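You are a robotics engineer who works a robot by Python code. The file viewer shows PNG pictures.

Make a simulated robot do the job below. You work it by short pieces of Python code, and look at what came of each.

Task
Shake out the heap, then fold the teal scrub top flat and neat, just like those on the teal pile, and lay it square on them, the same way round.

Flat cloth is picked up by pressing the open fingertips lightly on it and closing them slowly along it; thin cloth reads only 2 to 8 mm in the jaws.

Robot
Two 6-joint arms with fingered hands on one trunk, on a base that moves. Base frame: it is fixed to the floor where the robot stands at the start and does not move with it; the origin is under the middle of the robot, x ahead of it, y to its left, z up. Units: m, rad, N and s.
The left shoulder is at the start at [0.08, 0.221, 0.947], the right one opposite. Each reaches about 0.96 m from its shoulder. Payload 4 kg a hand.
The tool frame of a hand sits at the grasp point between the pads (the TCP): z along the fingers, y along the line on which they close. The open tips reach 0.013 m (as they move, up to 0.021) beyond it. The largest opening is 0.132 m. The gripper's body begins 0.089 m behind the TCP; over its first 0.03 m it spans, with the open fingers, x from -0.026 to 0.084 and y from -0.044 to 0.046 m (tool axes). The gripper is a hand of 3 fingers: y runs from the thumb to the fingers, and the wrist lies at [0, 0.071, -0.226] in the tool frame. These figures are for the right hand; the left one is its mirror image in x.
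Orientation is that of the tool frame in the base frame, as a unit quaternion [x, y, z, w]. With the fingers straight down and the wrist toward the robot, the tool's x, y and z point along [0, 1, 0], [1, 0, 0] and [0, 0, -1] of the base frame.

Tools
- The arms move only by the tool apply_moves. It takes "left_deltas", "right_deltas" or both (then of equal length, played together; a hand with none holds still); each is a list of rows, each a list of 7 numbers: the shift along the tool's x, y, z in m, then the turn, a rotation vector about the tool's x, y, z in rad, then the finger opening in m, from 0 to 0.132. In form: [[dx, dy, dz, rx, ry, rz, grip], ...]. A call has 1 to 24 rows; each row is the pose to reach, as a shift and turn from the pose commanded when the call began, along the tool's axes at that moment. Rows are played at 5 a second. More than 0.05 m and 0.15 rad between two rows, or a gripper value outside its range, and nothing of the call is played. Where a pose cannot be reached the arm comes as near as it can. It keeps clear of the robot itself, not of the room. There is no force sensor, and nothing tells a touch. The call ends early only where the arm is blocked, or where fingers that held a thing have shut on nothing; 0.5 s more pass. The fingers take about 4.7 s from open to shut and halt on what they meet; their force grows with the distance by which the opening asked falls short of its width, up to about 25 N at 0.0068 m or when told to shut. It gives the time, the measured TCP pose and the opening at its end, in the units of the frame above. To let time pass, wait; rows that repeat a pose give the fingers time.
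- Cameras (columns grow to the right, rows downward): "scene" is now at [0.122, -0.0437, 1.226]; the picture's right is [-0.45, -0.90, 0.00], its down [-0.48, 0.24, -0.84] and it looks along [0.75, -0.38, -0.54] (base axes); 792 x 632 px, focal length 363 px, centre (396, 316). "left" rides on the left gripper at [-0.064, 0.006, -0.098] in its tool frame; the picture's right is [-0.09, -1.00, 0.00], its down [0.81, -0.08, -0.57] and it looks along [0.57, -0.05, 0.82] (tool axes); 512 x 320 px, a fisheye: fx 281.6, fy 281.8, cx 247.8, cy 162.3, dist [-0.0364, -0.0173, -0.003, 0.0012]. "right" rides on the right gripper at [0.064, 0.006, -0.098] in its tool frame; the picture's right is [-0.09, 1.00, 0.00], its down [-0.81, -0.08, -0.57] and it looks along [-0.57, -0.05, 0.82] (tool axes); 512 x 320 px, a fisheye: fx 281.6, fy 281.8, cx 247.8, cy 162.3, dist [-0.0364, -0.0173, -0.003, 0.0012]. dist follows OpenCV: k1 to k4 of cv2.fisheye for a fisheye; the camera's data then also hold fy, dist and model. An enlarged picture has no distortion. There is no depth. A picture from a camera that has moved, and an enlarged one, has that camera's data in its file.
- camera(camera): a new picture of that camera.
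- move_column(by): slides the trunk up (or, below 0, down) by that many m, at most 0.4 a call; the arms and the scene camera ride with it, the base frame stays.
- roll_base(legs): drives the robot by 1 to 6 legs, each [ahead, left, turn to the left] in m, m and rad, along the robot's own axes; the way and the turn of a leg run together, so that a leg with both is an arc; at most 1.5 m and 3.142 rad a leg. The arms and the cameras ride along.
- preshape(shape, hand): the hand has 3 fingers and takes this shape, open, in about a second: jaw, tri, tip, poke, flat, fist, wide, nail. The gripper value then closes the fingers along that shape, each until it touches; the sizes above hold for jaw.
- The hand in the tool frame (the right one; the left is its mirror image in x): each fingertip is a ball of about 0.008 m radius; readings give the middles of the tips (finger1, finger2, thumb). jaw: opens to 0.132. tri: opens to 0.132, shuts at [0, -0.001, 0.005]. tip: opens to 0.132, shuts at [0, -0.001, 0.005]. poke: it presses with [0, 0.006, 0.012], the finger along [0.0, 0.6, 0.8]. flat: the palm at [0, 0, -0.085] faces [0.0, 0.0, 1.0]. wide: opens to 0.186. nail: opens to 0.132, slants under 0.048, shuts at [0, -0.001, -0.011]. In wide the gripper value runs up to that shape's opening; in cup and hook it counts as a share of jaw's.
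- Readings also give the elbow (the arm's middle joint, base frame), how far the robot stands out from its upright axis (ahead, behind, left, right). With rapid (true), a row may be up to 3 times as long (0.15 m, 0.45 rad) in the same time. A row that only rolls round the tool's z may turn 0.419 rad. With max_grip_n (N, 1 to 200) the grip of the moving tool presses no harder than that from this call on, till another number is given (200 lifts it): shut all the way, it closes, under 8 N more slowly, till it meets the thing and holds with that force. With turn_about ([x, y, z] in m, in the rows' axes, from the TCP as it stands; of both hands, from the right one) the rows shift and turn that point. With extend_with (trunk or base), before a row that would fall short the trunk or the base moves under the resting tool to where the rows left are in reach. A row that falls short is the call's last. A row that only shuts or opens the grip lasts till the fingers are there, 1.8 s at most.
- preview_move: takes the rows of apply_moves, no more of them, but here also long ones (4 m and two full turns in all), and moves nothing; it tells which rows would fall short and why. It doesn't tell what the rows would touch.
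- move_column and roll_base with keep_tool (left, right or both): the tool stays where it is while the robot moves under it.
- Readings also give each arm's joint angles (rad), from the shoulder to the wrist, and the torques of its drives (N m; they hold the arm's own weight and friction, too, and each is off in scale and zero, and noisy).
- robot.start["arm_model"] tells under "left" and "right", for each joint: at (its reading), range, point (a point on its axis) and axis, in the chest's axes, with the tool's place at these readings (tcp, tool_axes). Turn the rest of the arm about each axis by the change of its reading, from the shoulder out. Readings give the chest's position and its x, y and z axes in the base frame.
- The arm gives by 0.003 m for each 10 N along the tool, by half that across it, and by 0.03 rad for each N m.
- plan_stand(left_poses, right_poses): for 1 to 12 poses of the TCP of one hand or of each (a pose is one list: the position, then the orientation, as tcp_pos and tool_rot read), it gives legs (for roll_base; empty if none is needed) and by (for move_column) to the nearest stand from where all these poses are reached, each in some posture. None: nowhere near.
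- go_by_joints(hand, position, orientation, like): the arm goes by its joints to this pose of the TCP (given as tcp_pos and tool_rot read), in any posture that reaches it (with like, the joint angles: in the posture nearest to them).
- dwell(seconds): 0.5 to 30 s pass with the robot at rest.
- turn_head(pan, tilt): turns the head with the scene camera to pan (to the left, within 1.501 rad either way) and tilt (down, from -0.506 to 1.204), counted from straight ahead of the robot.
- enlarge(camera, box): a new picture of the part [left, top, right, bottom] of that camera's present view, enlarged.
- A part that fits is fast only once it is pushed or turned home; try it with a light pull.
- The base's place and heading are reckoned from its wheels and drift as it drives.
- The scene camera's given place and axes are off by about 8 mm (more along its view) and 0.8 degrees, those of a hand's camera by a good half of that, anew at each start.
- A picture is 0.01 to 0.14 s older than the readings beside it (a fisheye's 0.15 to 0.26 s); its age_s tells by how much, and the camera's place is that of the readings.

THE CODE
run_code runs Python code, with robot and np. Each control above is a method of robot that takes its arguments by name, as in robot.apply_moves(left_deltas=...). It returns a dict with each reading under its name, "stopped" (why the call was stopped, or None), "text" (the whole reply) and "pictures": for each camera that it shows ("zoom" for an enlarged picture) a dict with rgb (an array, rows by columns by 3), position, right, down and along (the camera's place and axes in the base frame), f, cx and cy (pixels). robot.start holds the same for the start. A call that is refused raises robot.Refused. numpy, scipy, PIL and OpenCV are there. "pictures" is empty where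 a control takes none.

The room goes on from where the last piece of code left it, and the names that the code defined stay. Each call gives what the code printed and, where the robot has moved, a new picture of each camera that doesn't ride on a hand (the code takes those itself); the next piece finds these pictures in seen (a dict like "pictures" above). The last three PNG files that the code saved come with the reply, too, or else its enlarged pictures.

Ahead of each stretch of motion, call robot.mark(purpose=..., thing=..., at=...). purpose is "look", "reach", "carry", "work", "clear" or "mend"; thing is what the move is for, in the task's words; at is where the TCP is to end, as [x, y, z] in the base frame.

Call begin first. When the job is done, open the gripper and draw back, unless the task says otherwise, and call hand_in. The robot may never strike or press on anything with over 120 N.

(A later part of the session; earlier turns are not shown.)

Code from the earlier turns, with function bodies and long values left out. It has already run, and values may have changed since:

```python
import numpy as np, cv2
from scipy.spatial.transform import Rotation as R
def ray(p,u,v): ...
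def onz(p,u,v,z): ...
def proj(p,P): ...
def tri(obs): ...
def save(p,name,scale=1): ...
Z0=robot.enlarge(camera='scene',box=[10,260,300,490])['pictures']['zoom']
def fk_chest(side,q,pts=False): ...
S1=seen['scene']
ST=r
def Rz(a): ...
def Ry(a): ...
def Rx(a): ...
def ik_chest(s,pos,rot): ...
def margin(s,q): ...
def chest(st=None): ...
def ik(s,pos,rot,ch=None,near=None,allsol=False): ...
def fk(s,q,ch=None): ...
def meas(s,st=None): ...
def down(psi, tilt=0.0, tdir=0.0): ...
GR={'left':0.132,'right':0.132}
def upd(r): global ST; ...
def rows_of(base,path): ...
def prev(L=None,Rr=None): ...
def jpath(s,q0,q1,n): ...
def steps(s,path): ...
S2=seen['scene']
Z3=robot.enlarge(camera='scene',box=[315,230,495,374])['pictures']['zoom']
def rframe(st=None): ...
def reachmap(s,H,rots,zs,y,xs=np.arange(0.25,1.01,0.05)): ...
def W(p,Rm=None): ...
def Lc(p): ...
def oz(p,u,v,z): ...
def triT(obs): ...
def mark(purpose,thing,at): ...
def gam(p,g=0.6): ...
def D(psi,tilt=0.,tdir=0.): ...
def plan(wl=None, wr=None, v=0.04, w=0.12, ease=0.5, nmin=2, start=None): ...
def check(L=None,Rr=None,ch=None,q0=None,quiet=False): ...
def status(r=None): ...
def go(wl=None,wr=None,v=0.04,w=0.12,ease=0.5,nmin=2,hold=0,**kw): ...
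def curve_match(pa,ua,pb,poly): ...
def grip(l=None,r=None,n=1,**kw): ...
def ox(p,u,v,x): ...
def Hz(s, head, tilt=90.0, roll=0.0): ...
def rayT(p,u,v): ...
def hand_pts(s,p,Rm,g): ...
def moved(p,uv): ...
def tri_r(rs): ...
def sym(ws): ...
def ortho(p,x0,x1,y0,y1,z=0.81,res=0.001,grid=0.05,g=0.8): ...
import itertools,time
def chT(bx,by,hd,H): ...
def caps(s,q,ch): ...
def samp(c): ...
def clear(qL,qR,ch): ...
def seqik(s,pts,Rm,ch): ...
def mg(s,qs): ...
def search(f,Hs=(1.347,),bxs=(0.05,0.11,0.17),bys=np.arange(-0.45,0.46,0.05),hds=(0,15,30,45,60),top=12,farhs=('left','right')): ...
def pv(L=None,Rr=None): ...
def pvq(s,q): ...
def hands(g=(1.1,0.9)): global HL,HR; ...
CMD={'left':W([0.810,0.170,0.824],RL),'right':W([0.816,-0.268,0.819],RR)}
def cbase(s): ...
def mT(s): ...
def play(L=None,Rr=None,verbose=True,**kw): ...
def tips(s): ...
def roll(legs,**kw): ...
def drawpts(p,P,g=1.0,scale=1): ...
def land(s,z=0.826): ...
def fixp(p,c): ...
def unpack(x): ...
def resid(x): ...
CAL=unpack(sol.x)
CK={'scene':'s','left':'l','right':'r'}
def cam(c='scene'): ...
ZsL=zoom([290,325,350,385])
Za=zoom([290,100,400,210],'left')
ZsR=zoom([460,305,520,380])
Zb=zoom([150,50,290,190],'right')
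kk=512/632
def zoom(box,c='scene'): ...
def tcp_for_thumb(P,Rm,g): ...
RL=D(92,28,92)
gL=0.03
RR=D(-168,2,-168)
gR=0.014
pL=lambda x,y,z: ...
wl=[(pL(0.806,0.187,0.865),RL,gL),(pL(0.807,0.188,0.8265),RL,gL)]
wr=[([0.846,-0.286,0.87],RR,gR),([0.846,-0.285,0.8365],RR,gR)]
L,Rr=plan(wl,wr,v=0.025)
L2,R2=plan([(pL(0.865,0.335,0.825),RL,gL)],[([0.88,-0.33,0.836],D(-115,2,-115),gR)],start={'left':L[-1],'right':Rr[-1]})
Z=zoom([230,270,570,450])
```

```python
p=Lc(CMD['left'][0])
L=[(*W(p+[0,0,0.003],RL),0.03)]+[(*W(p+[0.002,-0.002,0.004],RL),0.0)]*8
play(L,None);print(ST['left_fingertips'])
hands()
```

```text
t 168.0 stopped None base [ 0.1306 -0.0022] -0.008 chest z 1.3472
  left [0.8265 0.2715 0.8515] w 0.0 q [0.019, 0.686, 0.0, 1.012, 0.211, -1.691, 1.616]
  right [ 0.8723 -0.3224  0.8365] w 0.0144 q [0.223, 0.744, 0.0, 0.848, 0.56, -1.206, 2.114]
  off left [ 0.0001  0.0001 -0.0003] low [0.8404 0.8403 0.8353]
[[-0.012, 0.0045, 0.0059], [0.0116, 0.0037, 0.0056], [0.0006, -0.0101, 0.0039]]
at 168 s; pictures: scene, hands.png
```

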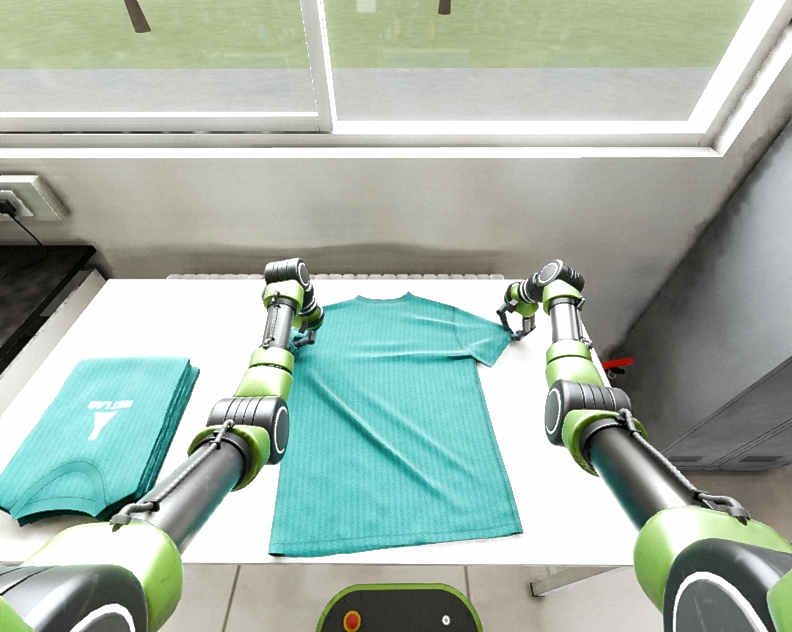

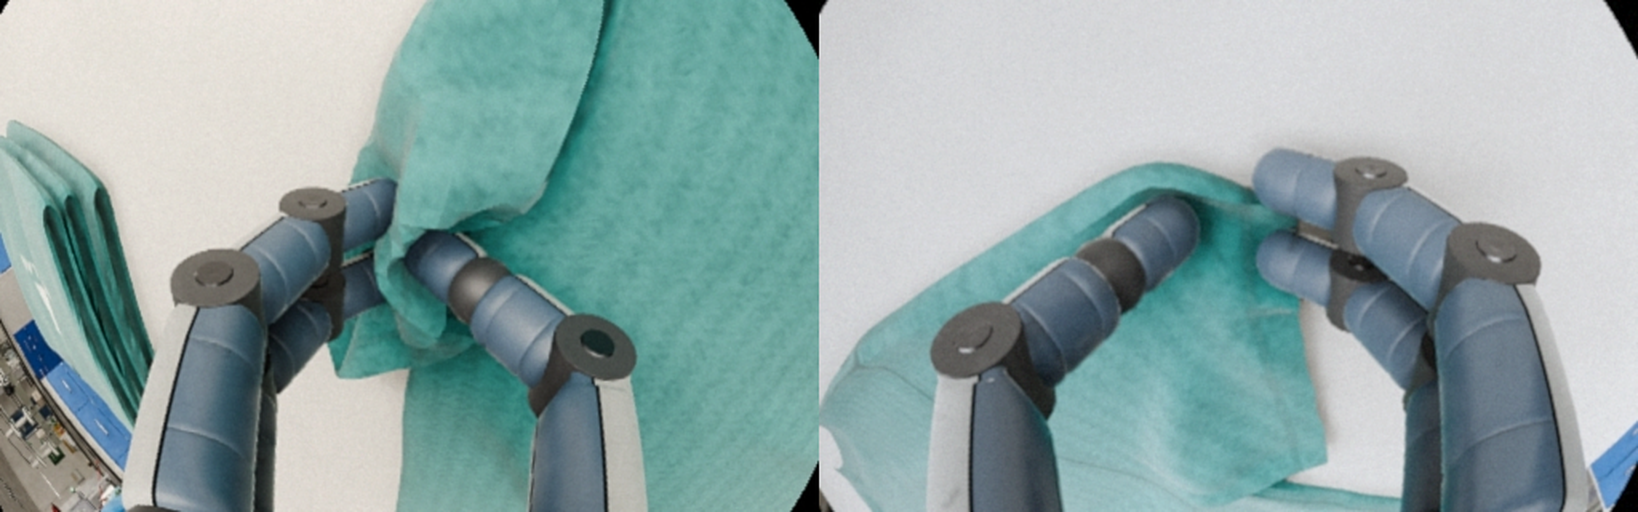

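```python
RL2=D(105,20,70)
go([([0.835,0.295,0.885],RL,0.0),([0.858,0.335,0.87],RL2,0.0)],[([0.872,-0.335,0.8355],None,gR),([0.872,-0.348,0.8355],None,gR)],v=0.015,w=0.08)
hands()
Z=zoom([230,270,570,450]);save(gam(Z,0.9),'z0.png',1.5)
```

```text
left rows 8 bad [] margin 0.26 maxdq 0.05 elbow z 1.08 q [ 0.18  0.67  0.    1.09  0.4  -1.53  1.61]
right rows 8 bad [] margin 0.73 maxdq 0.03 elbow z 1.10 q [ 0.26  0.78  0.    0.76  0.58 -1.19  2.05]
t 170.2 stopped None base [ 0.1306 -0.0022] -0.008 chest z 1.3473
  left [0.8568 0.335  0.8703] w 0.0 q [0.183, 0.66, 0.0, 1.11, 0.396, -1.546, 1.623]
  right [ 0.8724 -0.3468  0.8368] w 0.0137 q [0.264, 0.775, 0.0, 0.792, 0.583, -1.206, 2.059]
  off left [-0.0012  0.      0.0003] low [0.8604 0.8558 0.8557]
  off right [0.0004 0.0012 0.0013] low [0.8244 0.8245 0.8223]
at 171 s; pictures: scene, hands.png, z0.png
```

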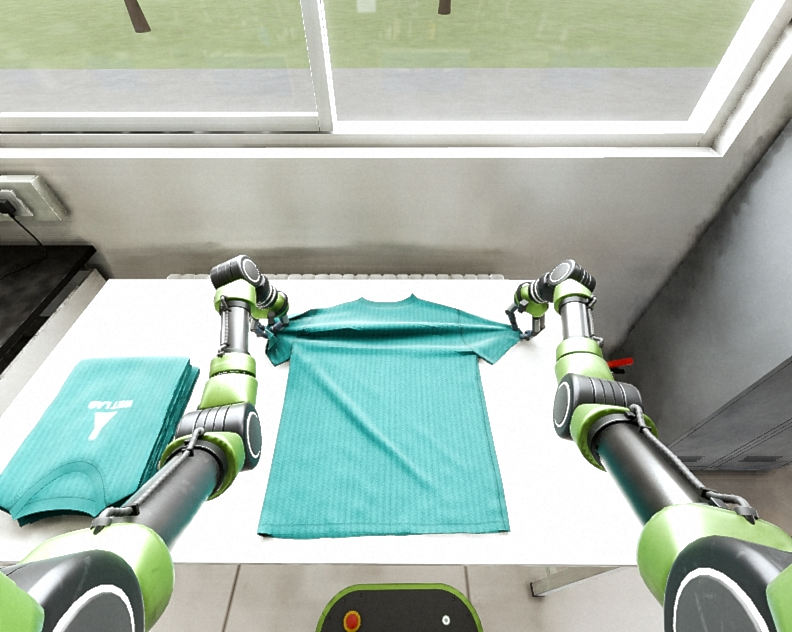

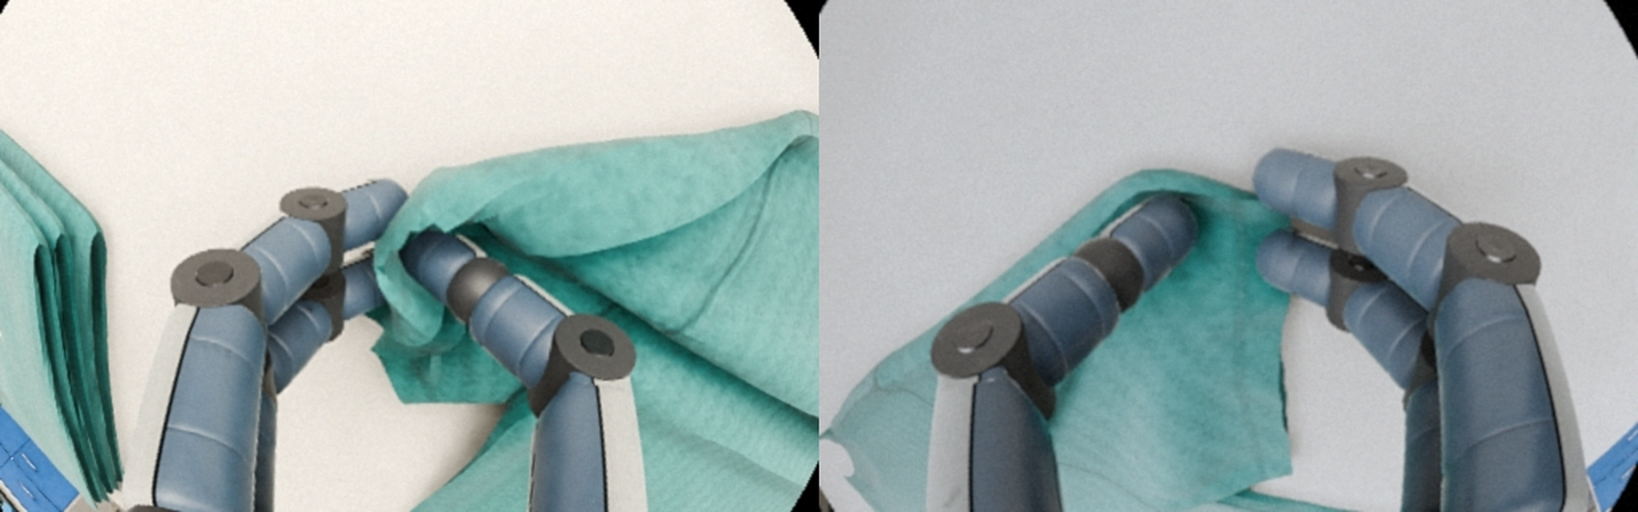

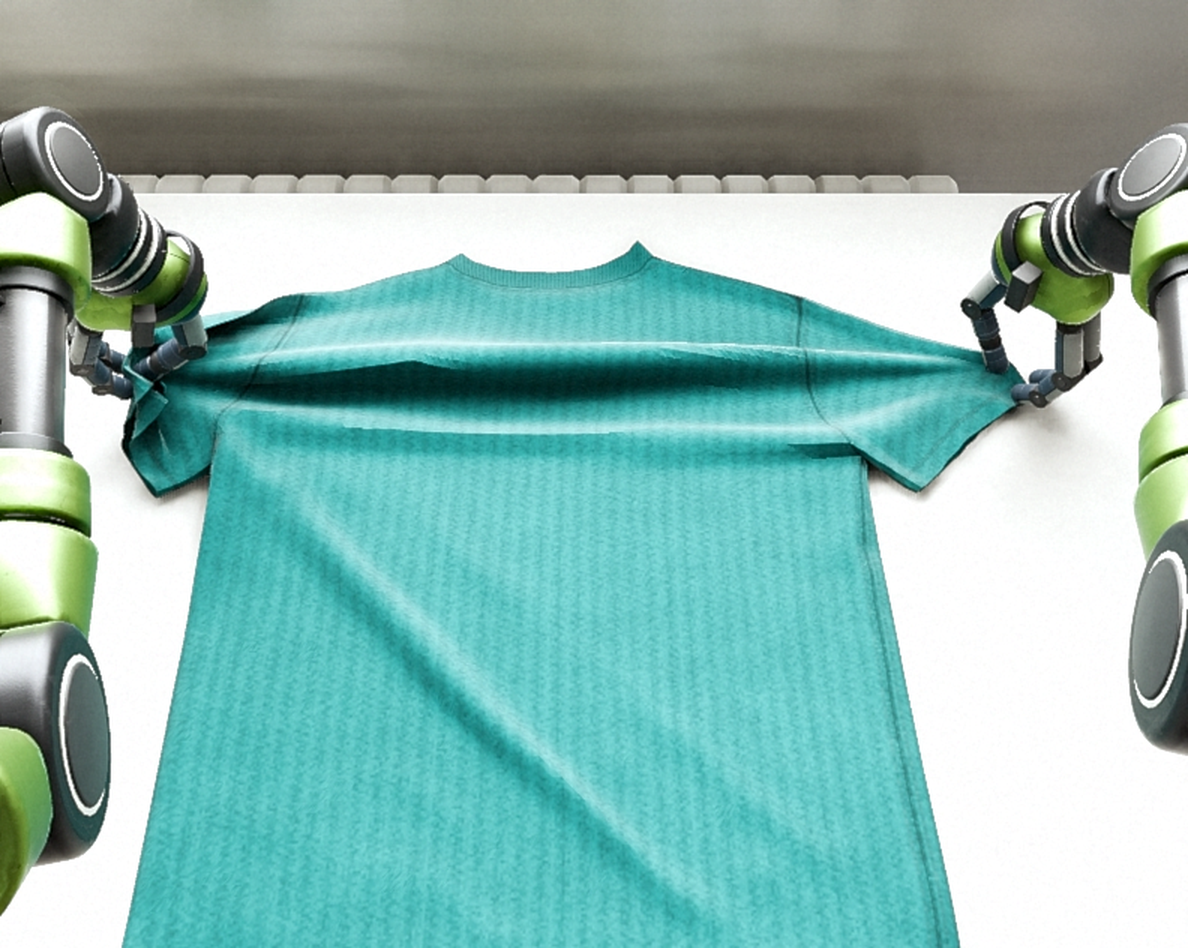

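```python
go([([0.862,0.332,0.853],RL2,0.0)],[([0.872,-0.348,0.85],None,gR)],v=0.015)
grip(l=0.035)
hands()
Z=zoom([230,270,400,400]);save(gam(Z,0.9),'z0.png')
```

```text
left rows 2 bad [] margin 0.50 maxdq 0.05 elbow z 1.08 q [ 0.18  0.68  0.    1.02  0.4  -1.48  1.6 ]
right rows 2 bad [] margin 0.75 maxdq 0.03 elbow z 1.11 q [ 0.26  0.78  0.    0.81  0.58 -1.23  2.07]
t 171.9 stopped None base [ 0.1306 -0.0022] -0.008 chest z 1.3472
  left [0.8625 0.3324 0.8528] w 0.0 q [0.178, 0.672, 0.0, 1.038, 0.394, -1.489, 1.606]
  right [ 0.872  -0.3493  0.8478] w 0.0152 q [0.265, 0.768, 0.0, 0.838, 0.569, -1.239, 2.086]
  off left [ 0.0005  0.0004 -0.0002] low [0.8429 0.8383 0.839 ]
  off right [ 0.     -0.0013 -0.0022] low [0.8355 0.8356 0.8353]
t 173.0 stopped None base [ 0.1306 -0.0022] -0.008 chest z 1.3472
  left [0.8627 0.3323 0.8528] w 0.0363 q [0.178, 0.672, 0.0, 1.038, 0.394, -1.487, 1.606]
  right [ 0.8722 -0.3491  0.8478] w 0.0156 q [0.265, 0.768, 0.0, 0.838, 0.569, -1.239, 2.087]
at 173 s; pictures: scene, hands.png, z0.png
```

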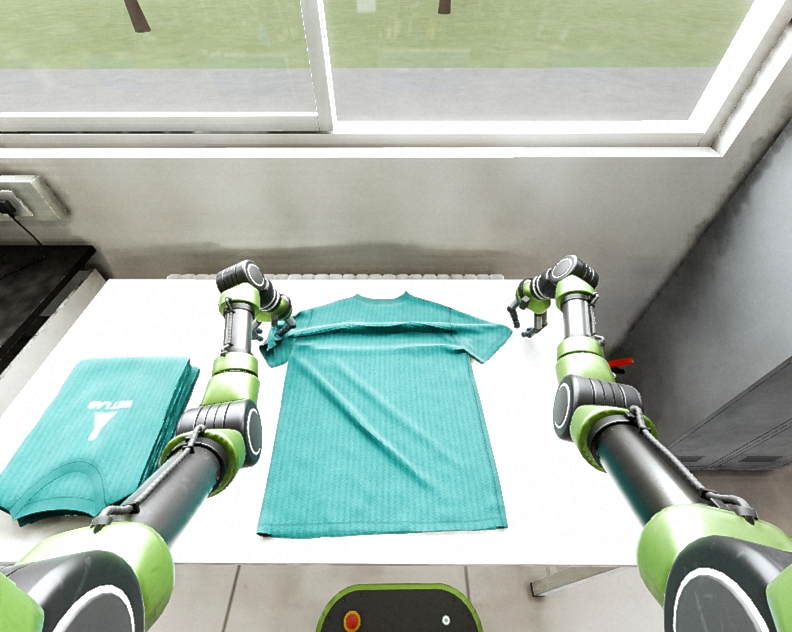

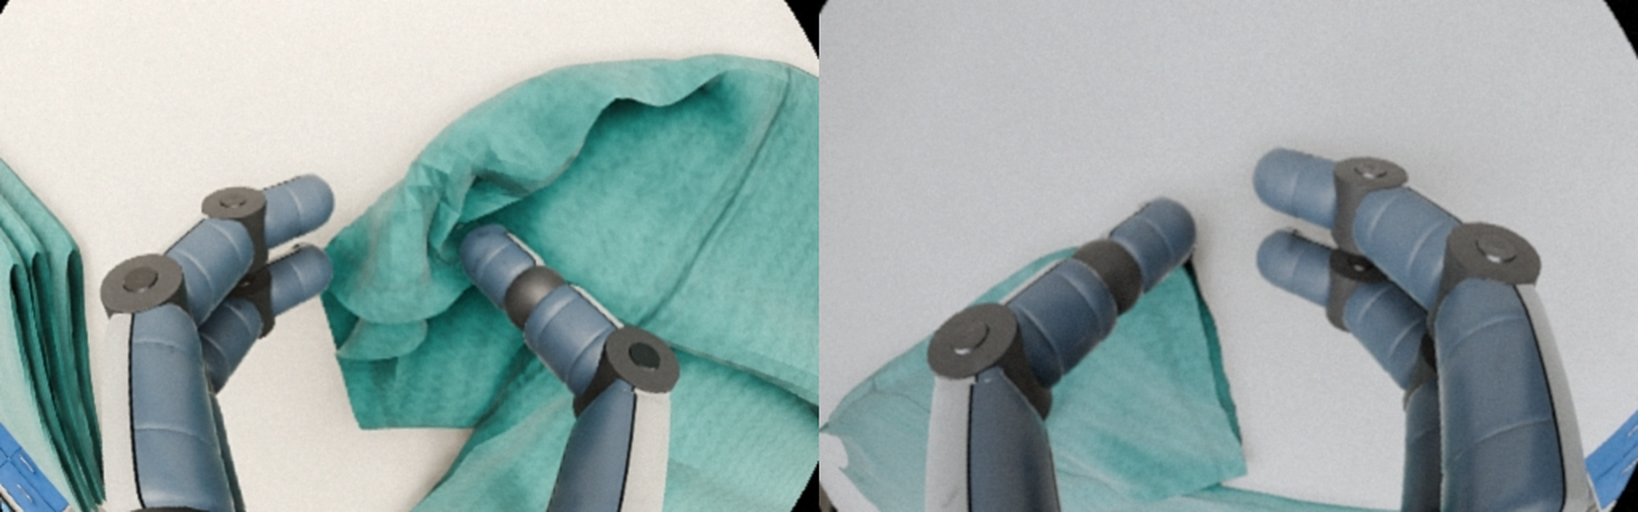

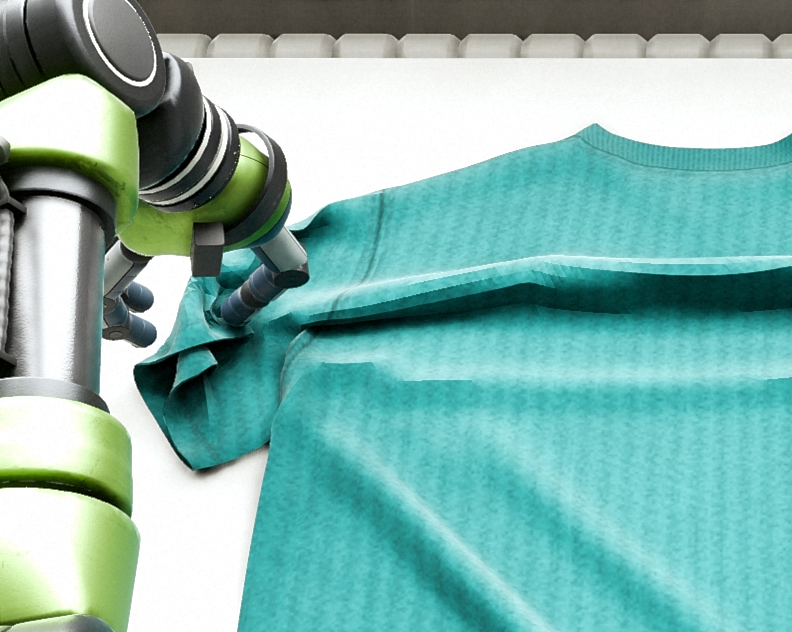

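```python
wl=[([0.866,0.334,0.855],RL2,0.035),([0.895,0.365,0.858],RL2,0.035),([0.915,0.39,0.88],RL2,0.035),([0.80,0.38,0.96],D(100,25,0),0.03)]
wr=[([0.872,-0.349,0.86],None,gR),([0.86,-0.352,0.885],None,0.02),([0.83,-0.355,0.92],None,0.025),([0.76,-0.36,0.96],D(-110,25,0),0.03)]
go(wl,wr,v=0.02,w=0.1)
S9=cam()
Z=zoom([220,270,560,590]);save(ortho(Z,0.3,1.1,-0.42,0.46,z=0.828),'o.png')
hands()
```

```text
left rows 16 bad [] margin 0.23 maxdq 0.13 elbow z 1.03 q [ 0.45  0.49  0.    1.57  0.88 -1.77  1.46]
right rows 16 bad [] margin 0.31 maxdq 0.10 elbow z 1.01 q [ 0.44  0.35  0.    1.77  0.89 -1.7   1.64]
t 177.3 stopped None base [ 0.1306 -0.0022] -0.008 chest z 1.3472
  left [0.8    0.3803 0.9594] w 0.0308 q [0.454, 0.482, 0.0, 1.581, 0.88, -1.777, 1.459]
  right [ 0.7592 -0.359   0.9597] w 0.0304 q [0.44, 0.342, 0.0, 1.784, 0.89, -1.702, 1.644]
  off left [-0.      0.0003 -0.0006] low [0.9499 0.9405 0.9495]
  off right [-0.0008  0.001  -0.0003] low [0.9487 0.9392 0.9505]
at 177 s; pictures: scene, o.png, hands.png
```

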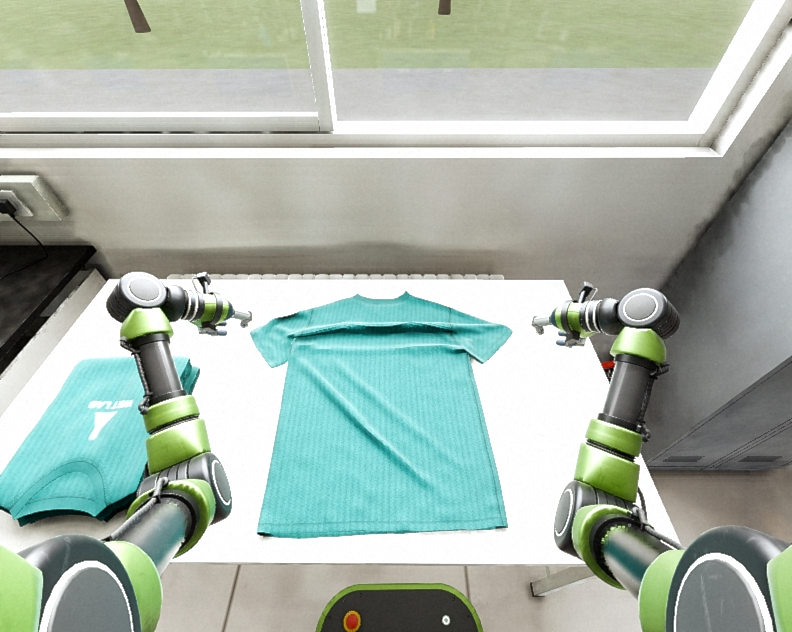

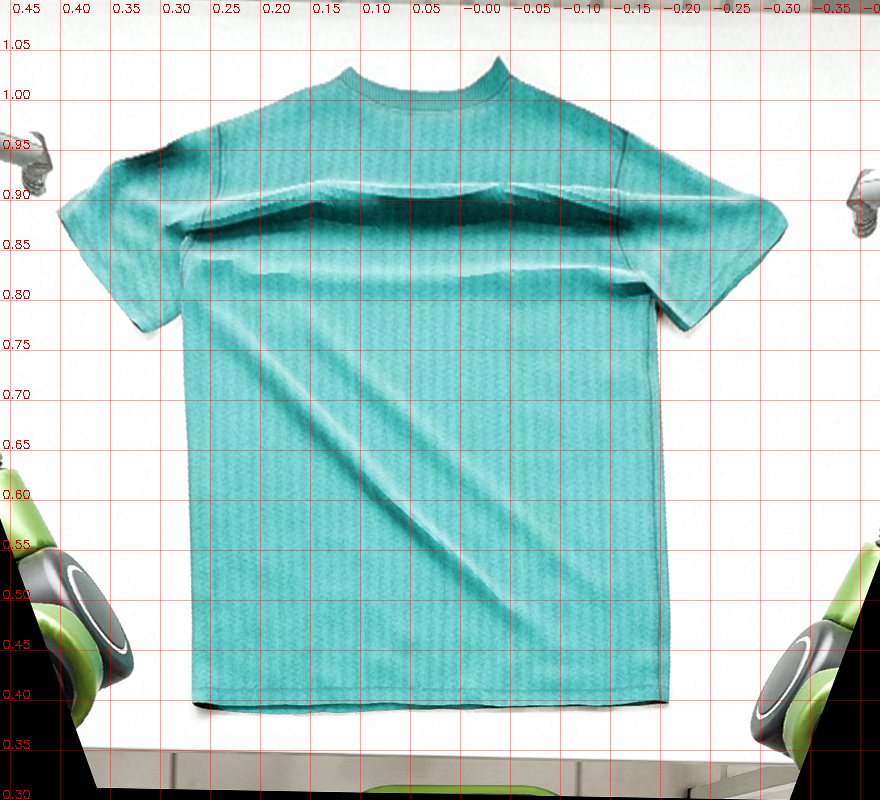

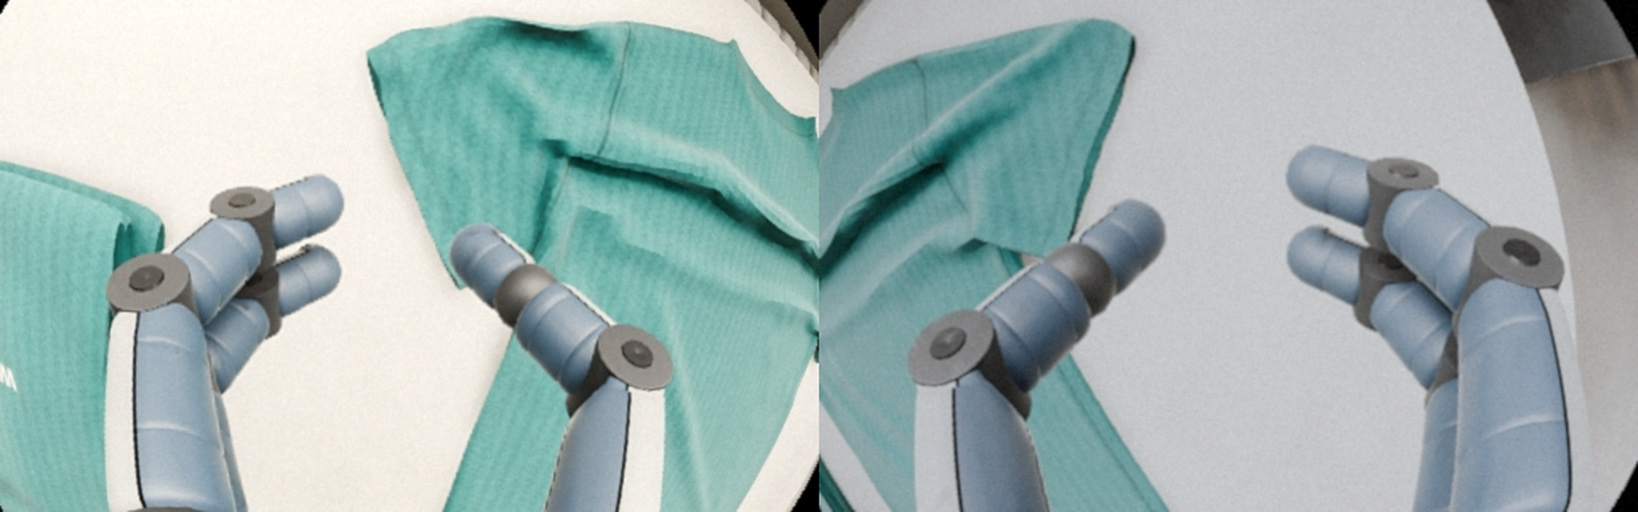

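```python
res=[]
for bx in (0.13,0.08,0.03):
  ch=chT(bx,0,0,1.347)
  for psi,t in itertools.product((75,90,105,120,135,150),(0,10,20)):
    qL=seqik('left',[(0.455,0.20,0.86),(0.452,0.20,0.836),(0.372,0.21,0.836)],D(psi,t,psi),ch)
    qR=seqik('right',[(0.455,-0.14,0.86),(0.452,-0.14,0.836),(0.372,-0.135,0.836)],D(-psi,t,-psi),ch)
    if qL and qR:
        c=np.array([clear(a,b,ch) for a,b in zip(qL,qR)]).min(0)
        if c[1]>-0.035: print(bx,psi,t,'%.2f %.2f'%(mg('left',qL),mg('right',qR)),c,np.round(qL[-1],2))
```

```text
0.13 90 10 0.03 0.14 [ 0.2011 -0.0047] [ 0.12 -0.58  0.    2.43  0.55 -1.87  1.61]
0.13 90 20 0.05 0.11 [0.1643 0.0185] [-0.13 -0.58  0.    2.43  0.36 -1.79  1.79]
0.13 105 10 0.12 0.14 [ 0.2024 -0.0056] [ 0.12 -0.61  0.    2.44  0.53 -1.73  1.83]
0.13 105 20 0.13 0.18 [0.1669 0.0197] [-0.13 -0.57  0.    2.43  0.33 -1.71  2.03]
0.13 120 10 0.11 0.13 [ 0.2064 -0.0039] [ 0.1  -0.63  0.    2.45  0.48 -1.59  2.06]
0.13 120 20 0.14 0.18 [0.1745 0.021 ] [-0.12 -0.56  0.    2.42  0.28 -1.64  2.26]
0.13 135 10 0.10 0.12 [0.2126 0.0011] [ 0.07 -0.65  0.    2.46  0.39 -1.45  2.31]
0.13 135 20 0.14 0.13 [0.1865 0.0224] [-0.11 -0.56  0.    2.42  0.22 -1.59  2.5 ]
0.08 90 10 0.02 0.11 [0.2011 0.0049] [ 0.09 -0.42  0.    2.34  0.56 -1.91  1.67]
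0.08 90 20 0.02 0.08 [0.1642 0.0181] [-0.1  -0.42  0.    2.34  0.37 -1.86  1.79]
0.08 105 0 0.16 0.21 [ 0.2386 -0.0216] [ 0.28 -0.46  0.    2.34  0.73 -1.82  1.75]
0.08 105 10 0.14 0.22 [0.2024 0.0043] [ 0.09 -0.45  0.    2.35  0.53 -1.78  1.89]
0.08 105 20 0.11 0.16 [0.1668 0.0178] [-0.1  -0.41  0.    2.34  0.34 -1.78  2.02]
0.08 120 0 0.19 0.19 [ 0.2388 -0.0256] [ 0.27 -0.52  0.    2.37  0.68 -1.63  1.94]
0.08 120 10 0.20 0.21 [0.2063 0.0052] [ 0.08 -0.47  0.    2.37  0.47 -1.64  2.11]
0.08 120 20 0.18 0.22 [0.1744 0.0172] [-0.09 -0.41  0.    2.33  0.29 -1.71  2.26]
0.08 135 0 0.17 0.17 [ 0.2391 -0.0238] [ 0.23 -0.57  0.    2.4   0.59 -1.43  2.16]
0.08 135 10 0.18 0.20 [0.2126 0.0078] [ 0.06 -0.49  0.    2.38  0.38 -1.52  2.35]
0.08 135 20 0.24 0.22 [0.1865 0.0168] [-0.08 -0.4   0.    2.33  0.23 -1.65  2.49]
0.08 150 0 0.15 0.08 [ 0.2394 -0.0136] [ 0.16 -0.62  0.    2.42  0.44 -1.25  2.44]
0.08 150 10 0.18 0.02 [0.2207 0.0123] [ 0.02 -0.51  0.    2.39  0.27 -1.43  2.62]
0.03 90 0 0.01 0.12 [0.2386 0.002 ] [ 0.22 -0.27  0.    2.2   0.76 -1.98  1.65]
0.03 90 10 0.02 0.10 [0.2011 0.0109] [ 0.07 -0.28  0.    2.23  0.57 -1.94  1.71]
0.03 90 20 0.02 0.08 [0.1642 0.0075] [-0.08 -0.28  0.    2.24  0.37 -1.91  1.79]
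0.03 105 0 0.17 0.28 [ 0.2386 -0.0028] [ 0.23 -0.32  0.    2.24  0.73 -1.81  1.83]
0.03 105 10 0.14 0.22 [0.2024 0.0104] [ 0.07 -0.3   0.    2.25  0.53 -1.81  1.93]
0.03 105 20 0.10 0.16 [0.1668 0.0075] [-0.08 -0.27  0.    2.23  0.34 -1.83  2.02]
0.03 120 0 0.29 0.28 [ 0.2388 -0.0059] [ 0.22 -0.37  0.    2.28  0.66 -1.64  2.02]
0.03 120 10 0.26 0.31 [0.2063 0.0107] [ 0.06 -0.32  0.    2.27  0.47 -1.68  2.15]
0.03 120 20 0.18 0.22 [0.1744 0.0076] [-0.07 -0.26  0.    2.23  0.29 -1.75  2.25]
0.03 135 0 0.25 0.25 [ 0.2391 -0.0055] [ 0.18 -0.42  0.    2.31  0.56 -1.46  2.24]
0.03 135 10 0.28 0.30 [0.2125 0.0118] [ 0.04 -0.34  0.    2.28  0.38 -1.57  2.38]
0.03 135 20 0.24 0.27 [0.1864 0.0079] [-0.07 -0.26  0.    2.22  0.23 -1.69  2.48]
0.03 150 0 0.23 0.15 [ 0.2394 -0.0001] [ 0.12 -0.46  0.    2.34  0.41 -1.3   2.51]
0.03 150 10 0.27 0.08 [0.2207 0.014 ] [ 0.02 -0.36  0.    2.29  0.26 -1.48  2.64]
0.03 150 20 0.26 0.05 [0.1995 0.0082] [-0.06 -0.25  0.    2.22  0.16 -1.65  2.71]
at 177 s; pictures: none, as the robot has not moved
```

```python
RL=D(116,13,116);RR=D(-116,13,-116);g=0.03
pL=lambda x,y,z:tcp_for_thumb([x,y,z],RL,g);pR=lambda x,y,z:tcp_for_thumb([x,y,z],RR,g)
mark('work','draw the scrub top smooth by its hem',[0.365,0.21,0.84])
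wl=[([0.58,0.235,0.895],D(120,14,70),g),(pL(0.455,0.185,0.85),RL,g),(pL(0.446,0.185,0.8228),RL,g)]
wr=[([0.56,-0.20,0.895],D(-120,14,-70),g),(pR(0.457,-0.135,0.85),RR,g),(pR(0.448,-0.135,0.8228),RR,g)]
L,Rr=plan(wl,wr,v=0.03)
def check2(L,Rr,ch=None,q0=None):
    ok=check(L,Rr,ch,q0);ch=ch or chest();qL=np.array(q0['left'] if q0 else ST['left_joint angles']);qR=np.array(q0['right'] if q0 else ST['right_joint angles']);cs=[]
    n=max(len(L or []),len(Rr or []))
    for i in range(n):
        if L: a=ik('left',*L[min(i,len(L)-1)][:2],ch,near=qL);qL=qL if a is None else a
        if Rr: a=ik('right',*Rr[min(i,len(Rr)-1)][:2],ch,near=qR);qR=qR if a is None else a
        cs.append(clear(qL,qR,ch))
    c=np.min(cs,0);print('  clearance arms/trunk',c);return ok and c[0]>0.0 and c[1]>-0.033
if check2(L,Rr): play(L,Rr)
```

```text
left rows 17 bad [] margin 0.16 maxdq 0.08 elbow z 0.97 q [ 0.   -0.43  0.    2.36  0.43 -1.69  2.13]
right rows 17 bad [] margin 0.18 maxdq 0.07 elbow z 0.98 q [-0.23 -0.39  0.    2.34  0.36 -1.62  2.33]
  clearance arms/trunk [0.2136 0.0142]
t 181.7 stopped None base [ 0.1306 -0.0022] -0.008 chest z 1.3473
  left [0.4356 0.2046 0.8414] w 0.0308 q [0.007, -0.422, 0.0, 2.361, 0.428, -1.71, 2.128]
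  right [ 0.4371 -0.155   0.8406] w 0.0308 q [-0.227, -0.396, 0.0, 2.34, 0.367, -1.632, 2.325]
  off left [-0.001   0.0003  0.0015] low [0.8332 0.834  0.8242]
  off right [-0.0015 -0.0007  0.0007] low [0.833  0.8328 0.8226]
at 182 s; pictures: scene
```

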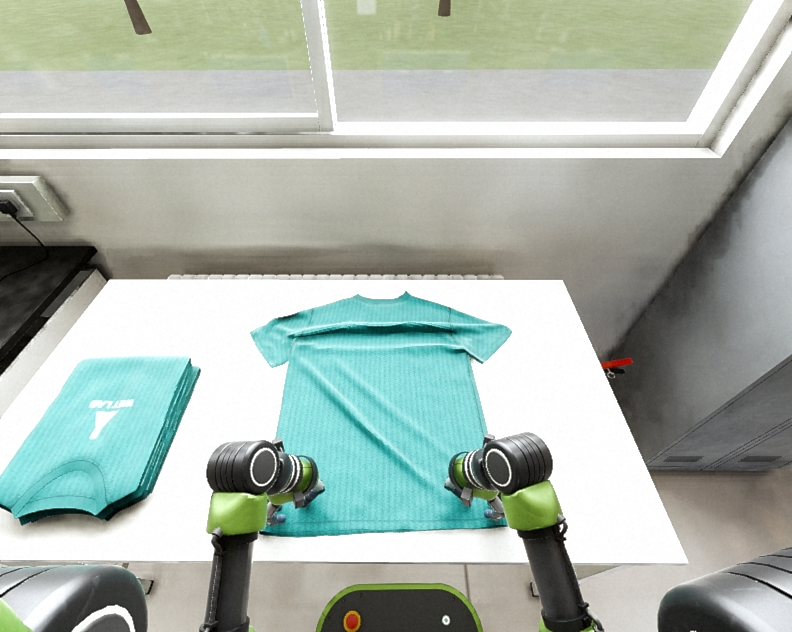

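```python
TRACK=[False]
def cbase(s):
    p,Rm=meas(s)
    if s in CMD and (TRACK[0] or np.linalg.norm(CMD[s][0]-p)>0.0025 or R.from_matrix(Rm.T@CMD[s][1]).magnitude()>0.02): return CMD[s]
    return p,Rm
TRACK[0]=True
st={s:(*CMD[s],GR[s]) for s in CMD}
L,Rr=plan([(pL(0.364,0.195,0.8228),RL,g)],[(pR(0.367,-0.128,0.8222),RR,g)],v=0.012,start=st)
if check2(L,Rr): play(L,Rr)
Z=zoom([220,270,560,600]);save(ortho(Z,0.28,1.08,-0.42,0.46,z=0.828),'o.png')
```

```text
left rows 8 bad [] margin 0.08 maxdq 0.04 elbow z 9.00 q [ 0.08 -0.68  0.    2.49  0.44 -1.61  2.02]
right rows 8 bad [] margin 0.10 maxdq 0.04 elbow z 9.00 q [-0.39 -0.63  0.    2.46  0.31 -1.48  2.44]
  clearance arms/trunk [ 0.2139 -0.0001]
t 183.9 stopped None base [ 0.1306 -0.0022] -0.008 chest z 1.3472
  left [0.3534 0.214  0.8414] w 0.0316 q [0.084, -0.695, 0.0, 2.499, 0.44, -1.614, 2.004]
  right [ 0.357  -0.149   0.8406] w 0.0308 q [-0.386, -0.637, 0.0, 2.473, 0.312, -1.475, 2.429]
  off left [-0.0011 -0.0003  0.0015] low [0.8332 0.8339 0.8234]
  off right [-0.0005 -0.0017  0.0013] low [0.833  0.8326 0.8227]
at 184 s; pictures: scene, o.png
```

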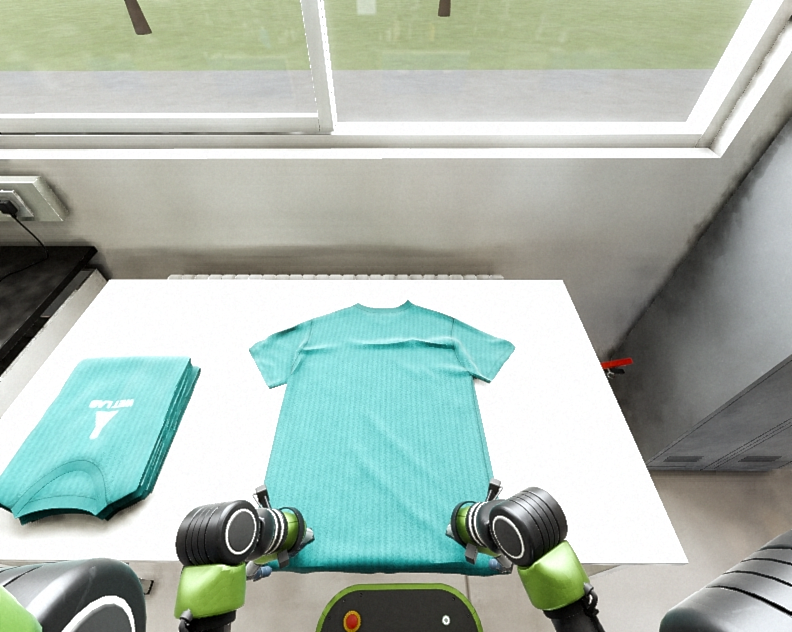

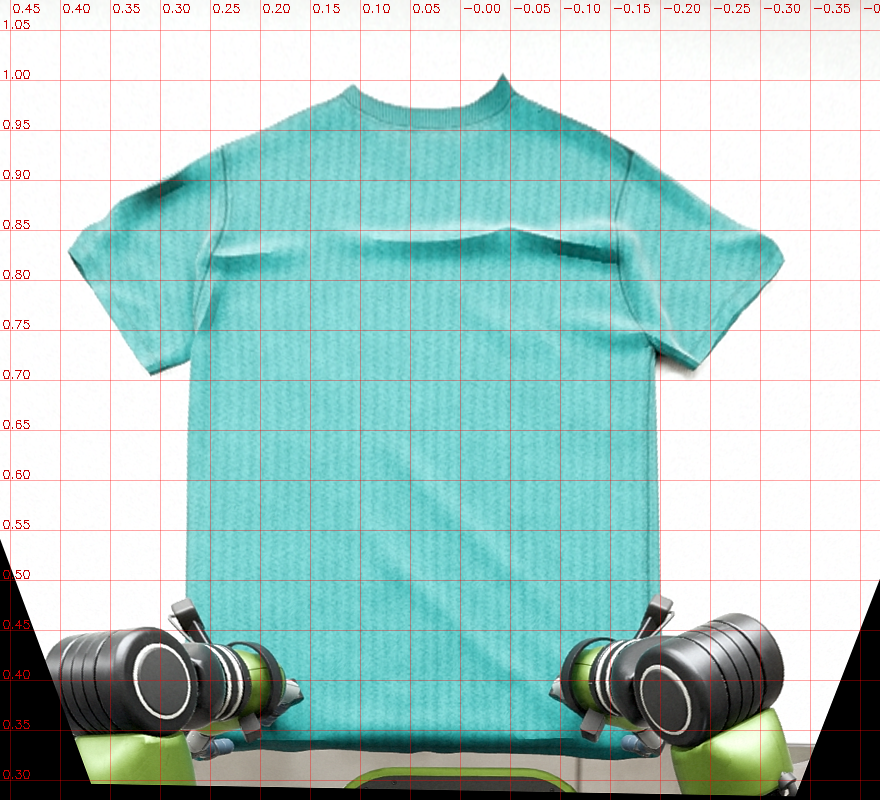

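```python
f=lambda p:fixp(p,CAL['s'])
S1c,S2c,Z0c,Z3c=f(S1),f(S2),f(Z0),f(Z3)
P={}
for n,(a,b) in dict(FR=((692,84),(690,136)),NR=((669,354),(557,529)),NL=((41,461),(89,382)),neckL=((168,516),(160,480)),neckR=((524,451),(440,561)),flask=((420,271),(372,305))).items():
    X,e=triT([(Z0c,*a),(Z3c,*b)]);P[n]=X;print(n,X,e)
ZP=zoom([0,340,215,535]);save(gam(ZP,0.8),'z0.png')
save(ortho(Z3c,0.35,0.85,0.42,0.88,z=0.875,res=0.0007),'o.png')
```

```text
FR [0.7589 0.5183 0.8749] [0.0012 0.0012]
NR [0.453  0.5067 0.8738] [0.0007 0.0007]
NL [0.4442 0.7809 0.8748] [0.0009 0.0009]
neckL [0.4071 0.7184 0.8636] [0.0001 0.0001]
neckR [0.4091 0.5629 0.8706] [0.0072 0.0072]
flask [0.5562 0.6536 0.8746] [0.0006 0.0006]
at 185 s; pictures: z0.png, o.png
```

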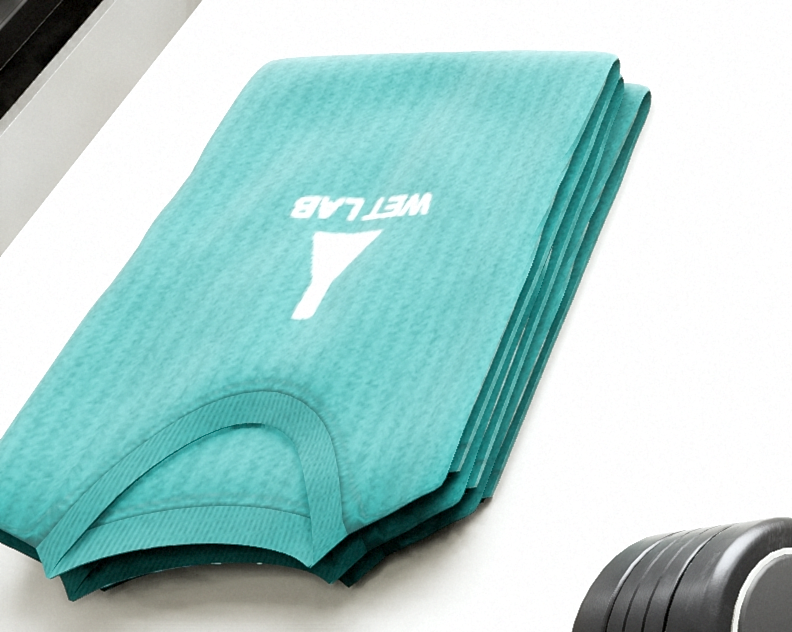

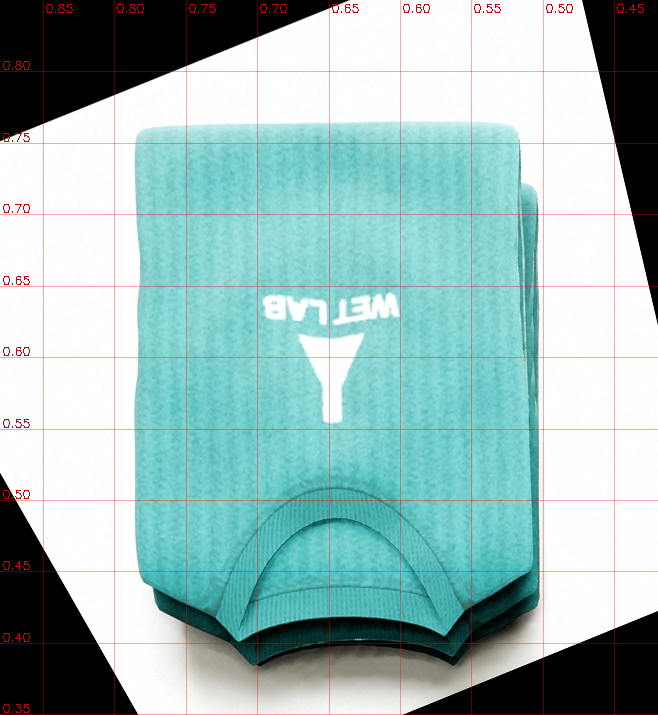

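```python
def foldposes(side,s,role,psi,rollend,ft=0):
    sg=1 if s=='left' else -1;o=-1 if side=='R' else 1;yf=-0.101 if side=='R' else 0.171
    x,Rad=(0.368,0.075) if role=='near' else (0.815,0.19)
    out=[]
    for a,rr in ((0,0),(45,0.15),(90,0.45),(135,0.8),(180,1)):
        a=np.radians(a);p=(x,yf+o*Rad*np.cos(a),0.836+0.75*Rad*np.sin(a)+0.012*rr)
        Rm=R.from_rotvec([o*np.radians(rollend*rr),0,0]).as_matrix()@D(sg*psi,ft*min(1,rr*3),0);out.append((p,Rm))
    return out
def search2(side,Hs=(1.347,),bxs=(0.08,0.13,0.18),bys=np.arange(-0.35,0.56,0.05),hds=(15,30,45,60),top=10,rollend=30):
  res=[]
  for farh in ('left','right'):
    nh='right' if farh=='left' else 'left';sf=1 if farh=='left' else -1
    for H,bx,by,hd in itertools.product(Hs,bxs,bys,hds):
        if np.hypot(bx-0.37,by+0.49)<0.40: continue
        hd=-sf*hd;ch=chT(bx,by,hd,H);opts={}
        for s,role,oo in ((farh,'far',[(90,0),(90,25),(110,0),(110,25),(70,25)]),(nh,'near',[(90,0),(105,0),(90,15),(105,15)])):
            opts[s]=[]
            for psi,ft in oo:
                ps=foldposes(side,s,role,psi,rollend,ft);qs=seqik(s,[a[0] for a in ps],[a[1] for a in ps],ch)
                if qs: opts[s].append((mg(s,qs),psi,ft,qs))
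            opts[s]=sorted(opts[s],key=lambda a:-a[0])[:2]
            if not opts[s]: break
        if len(opts)<2 or not all(opts.values()): continue
        best=None
        for a,b in itertools.product(opts['left'],opts['right']):
            c=np.array([clear(x,y,ch) for x,y in zip(a[3],b[3])]).min(0)
            sc=min(a[0],b[0],c[0]*6,(c[1]+0.045)*8)
            if best is None or sc>best[0]: best=(sc,farh,H,bx,round(by,2),hd,'L %.2f %d %d'%a[:3],'R %.2f %d %d'%b[:3],c)
        res.append(best)
  for r_ in sorted(res,key=lambda a:-a[0])[:top]: print('%.2f'%r_[0],*r_[1:])
print(foldposes('R','right','near',90,30)[-1][1][:,2])
for sd in 'RL': search2(sd,top=14);print()
```

```text
[ 0.    -0.5   -0.866]
0.19 right 1.347 0.13 -0.15 30 L 0.20 90 15 R 0.33 110 25 [ 0.0509 -0.0212]
0.17 right 1.347 0.08 -0.15 30 L 0.31 90 15 R 0.28 110 25 [ 0.0481 -0.0237]
0.17 right 1.347 0.13 -0.1 15 L 0.22 90 0 R 0.33 110 25 [ 0.0365 -0.0241]
0.13 right 1.347 0.18 -0.1 15 L 0.13 90 0 R 0.32 110 25 [ 0.0397 -0.0287]
0.12 left 1.347 0.13 0.05 -30 L 0.12 110 0 R 0.14 105 0 [ 0.0726 -0.0289]
0.10 right 1.347 0.13 -0.1 30 L 0.31 105 0 R 0.14 110 0 [ 0.029  -0.0322]
0.09 right 1.347 0.13 -0.15 15 L 0.15 105 0 R 0.09 110 25 [ 0.0663 -0.0138]
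0.09 right 1.347 0.08 -0.2 45 L 0.38 105 15 R 0.34 110 25 [ 0.0492 -0.0335]
0.09 right 1.347 0.13 -0.05 15 L 0.28 90 0 R 0.12 90 25 [ 0.0147 -0.034 ]
0.08 right 1.347 0.08 -0.1 15 L 0.32 90 0 R 0.08 110 25 [ 0.0314 -0.0176]
0.07 left 1.347 0.08 0.15 -60 L 0.18 110 0 R 0.07 105 15 [ 0.0966 -0.0356]
0.07 left 1.347 0.18 0.05 -30 L 0.35 110 0 R 0.10 105 0 [ 0.0735 -0.0358]
0.07 left 1.347 0.13 0.1 -45 L 0.29 110 0 R 0.07 105 15 [ 0.0986 -0.0315]
0.06 right 1.347 0.08 -0.05 15 L 0.39 90 0 R 0.19 90 25 [ 0.0097 -0.0376]

0.22 left 1.347 0.13 0.3 -45 L 0.34 110 25 R 0.23 105 15 [ 0.0639 -0.0171]
0.20 left 1.347 0.13 0.2 -15 L 0.21 110 25 R 0.20 90 0 [ 0.0545 -0.0201]
0.19 left 1.347 0.13 0.25 -30 L 0.34 110 25 R 0.19 90 15 [ 0.0675 -0.02  ]
0.16 left 1.347 0.08 0.3 -45 L 0.29 110 25 R 0.30 105 15 [ 0.0672 -0.0249]
0.15 left 1.347 0.13 0.15 -15 L 0.15 90 25 R 0.25 90 0 [ 0.0318 -0.0224]
0.15 left 1.347 0.18 0.3 -45 L 0.31 110 25 R 0.15 105 15 [ 0.061  -0.0185]
0.14 left 1.347 0.08 0.25 -30 L 0.14 110 25 R 0.27 105 15 [ 0.0653 -0.0151]
0.14 left 1.347 0.08 0.2 -30 L 0.35 110 25 R 0.39 105 0 [ 0.0294 -0.0281]
0.13 left 1.347 0.13 0.2 -30 L 0.31 110 25 R 0.22 90 15 [ 0.0391 -0.0283]
0.13 left 1.347 0.13 0.25 -45 L 0.28 110 25 R 0.29 105 15 [ 0.0361 -0.0288]
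0.13 left 1.347 0.13 0.35 -60 L 0.32 110 25 R 0.13 105 15 [ 0.0574 -0.0244]
0.12 left 1.347 0.08 0.15 -15 L 0.19 110 25 R 0.35 90 0 [ 0.0196 -0.0206]
0.11 left 1.347 0.13 0.35 -45 L 0.24 110 25 R 0.11 105 15 [ 0.0967 -0.0078]
0.10 right 1.347 0.08 -0.0 45 L 0.15 105 15 R 0.18 110 0 [ 0.0825 -0.032 ]
at 185 s; pictures: none, as the robot has not moved
```

```python
def as_if(stand,p,Rm):
    c1,A1=chT(*stand,1.347);o,A=rframe();pw,Rw=W(p,Rm)
    return o+[0,0,1.347]+A@(A1.T@(pw-c1)),A@A1.T@Rw
def pv_stand(stand,PL,PR):
    # go there through joint space from the present pose, then along the poses
    a={}
    for s,Ps in (('left',PL),('right',PR)):
        Q=[as_if(stand,p,Rm) for p,Rm in Ps];q0=np.array(ST[s+'_joint angles'])
        q1=ik(s,*Q[0],near=np.array([0,0.3,0,1.5,0.8,-1.3,1.3]))
        pre=[fk(s,q0+(q1-q0)*t)[:2] for t in ((0.5,1,1,1) if Ps[0][0][0]>0.6 else (0,0,0.5,1))]
        a[s+'_deltas']=rows_of(meas(s),[(p,Rm,0.02) for p,Rm in pre+Q])
    print(stand,robot.preview_move(**a)['text'].split('\n')[:-2])
for stand in ((0.12,-0.13,27),(0.10,-0.13,25),(0.12,-0.11,20),(0.08,-0.15,30),(0.10,-0.18,38)):
    PL=foldposes('R','left','near',92,30,10);PR=foldposes('R','right','far',108,30,25)
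    ch=chT(*stand,1.347);a=seqik('left',[x[0] for x in PL],[x[1] for x in PL],ch);b=seqik('right',[x[0] for x in PR],[x[1] for x in PR],ch)
    if a and b:
        print(np.round(a[0],2),np.round(a[-1],2),np.round(b[0],2),np.round(b[-1],2),np.round([clear(x,y,ch) for x,y in zip(a,b)],3).T)
        pv_stand(stand,PL,PR)
    else: print(stand,'no ik')
```

```text
[-1.11 -0.07  0.    2.01  0.53 -1.47  2.32] [-0.29 -0.38  0.    2.11  1.25 -1.64  1.58] [ 0.6   0.36  0.    1.47  0.69 -1.65  1.88] [-0.33  0.6   0.    1.05 -0.23 -1.11  2.42] [[ 0.051  0.043  0.045  0.063  0.093]
 [-0.019 -0.023 -0.002  0.023  0.034]]
(0.12, -0.13, 27) ['every row is in reach']
[-1.06 -0.04  0.    1.98  0.54 -1.48  2.31] [-0.26 -0.34  0.    2.09  1.25 -1.63  1.59] [ 0.55  0.43  0.    1.36  0.69 -1.61  1.86] [-0.34  0.69  0.    0.9  -0.22 -1.04  2.41] [[ 0.059  0.045  0.045  0.063  0.099]
 [-0.022 -0.015  0.006  0.028  0.035]]
(0.1, -0.13, 25) ['every row is in reach']
[-1.09 -0.09  0.    2.03  0.48 -1.43  2.41] [-0.24 -0.47  0.    2.17  1.23 -1.56  1.58] [ 0.48  0.42  0.    1.38  0.69 -1.62  1.86] [-0.42  0.65  0.    0.96 -0.22 -1.06  2.4 ] [[ 0.055  0.041  0.042  0.06   0.093]
 [-0.019 -0.022 -0.002  0.025  0.033]]
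(0.12, -0.11, 20) ['every row is in reach']
[-1.04  0.02  0.    1.92  0.58 -1.53  2.22] [-0.3  -0.22  0.    1.99  1.26 -1.69  1.6 ] [ 0.63  0.45  0.    1.34  0.68 -1.6   1.87] [-0.25  0.72  0.    0.84 -0.22 -1.01  2.41] [[ 0.063  0.047  0.047  0.065  0.105]
 [-0.022 -0.014  0.003  0.024  0.029]]
(0.08, -0.15, 30) ['every row is in reach']
[-1.07 -0.    0.    1.94  0.62 -1.59  2.14] [-0.33 -0.17  0.    1.94  1.27 -1.8   1.57] [ 0.77  0.33  0.    1.51  0.69 -1.64  1.9 ] [-0.16  0.62  0.    1.02 -0.24 -1.1   2.45] [[ 0.056  0.052  0.056  0.073  0.103]
 [-0.025 -0.014  0.004  0.027  0.024]]
(0.1, -0.18, 38) ['every row is in reach']
at 185 s; pictures: scene
```

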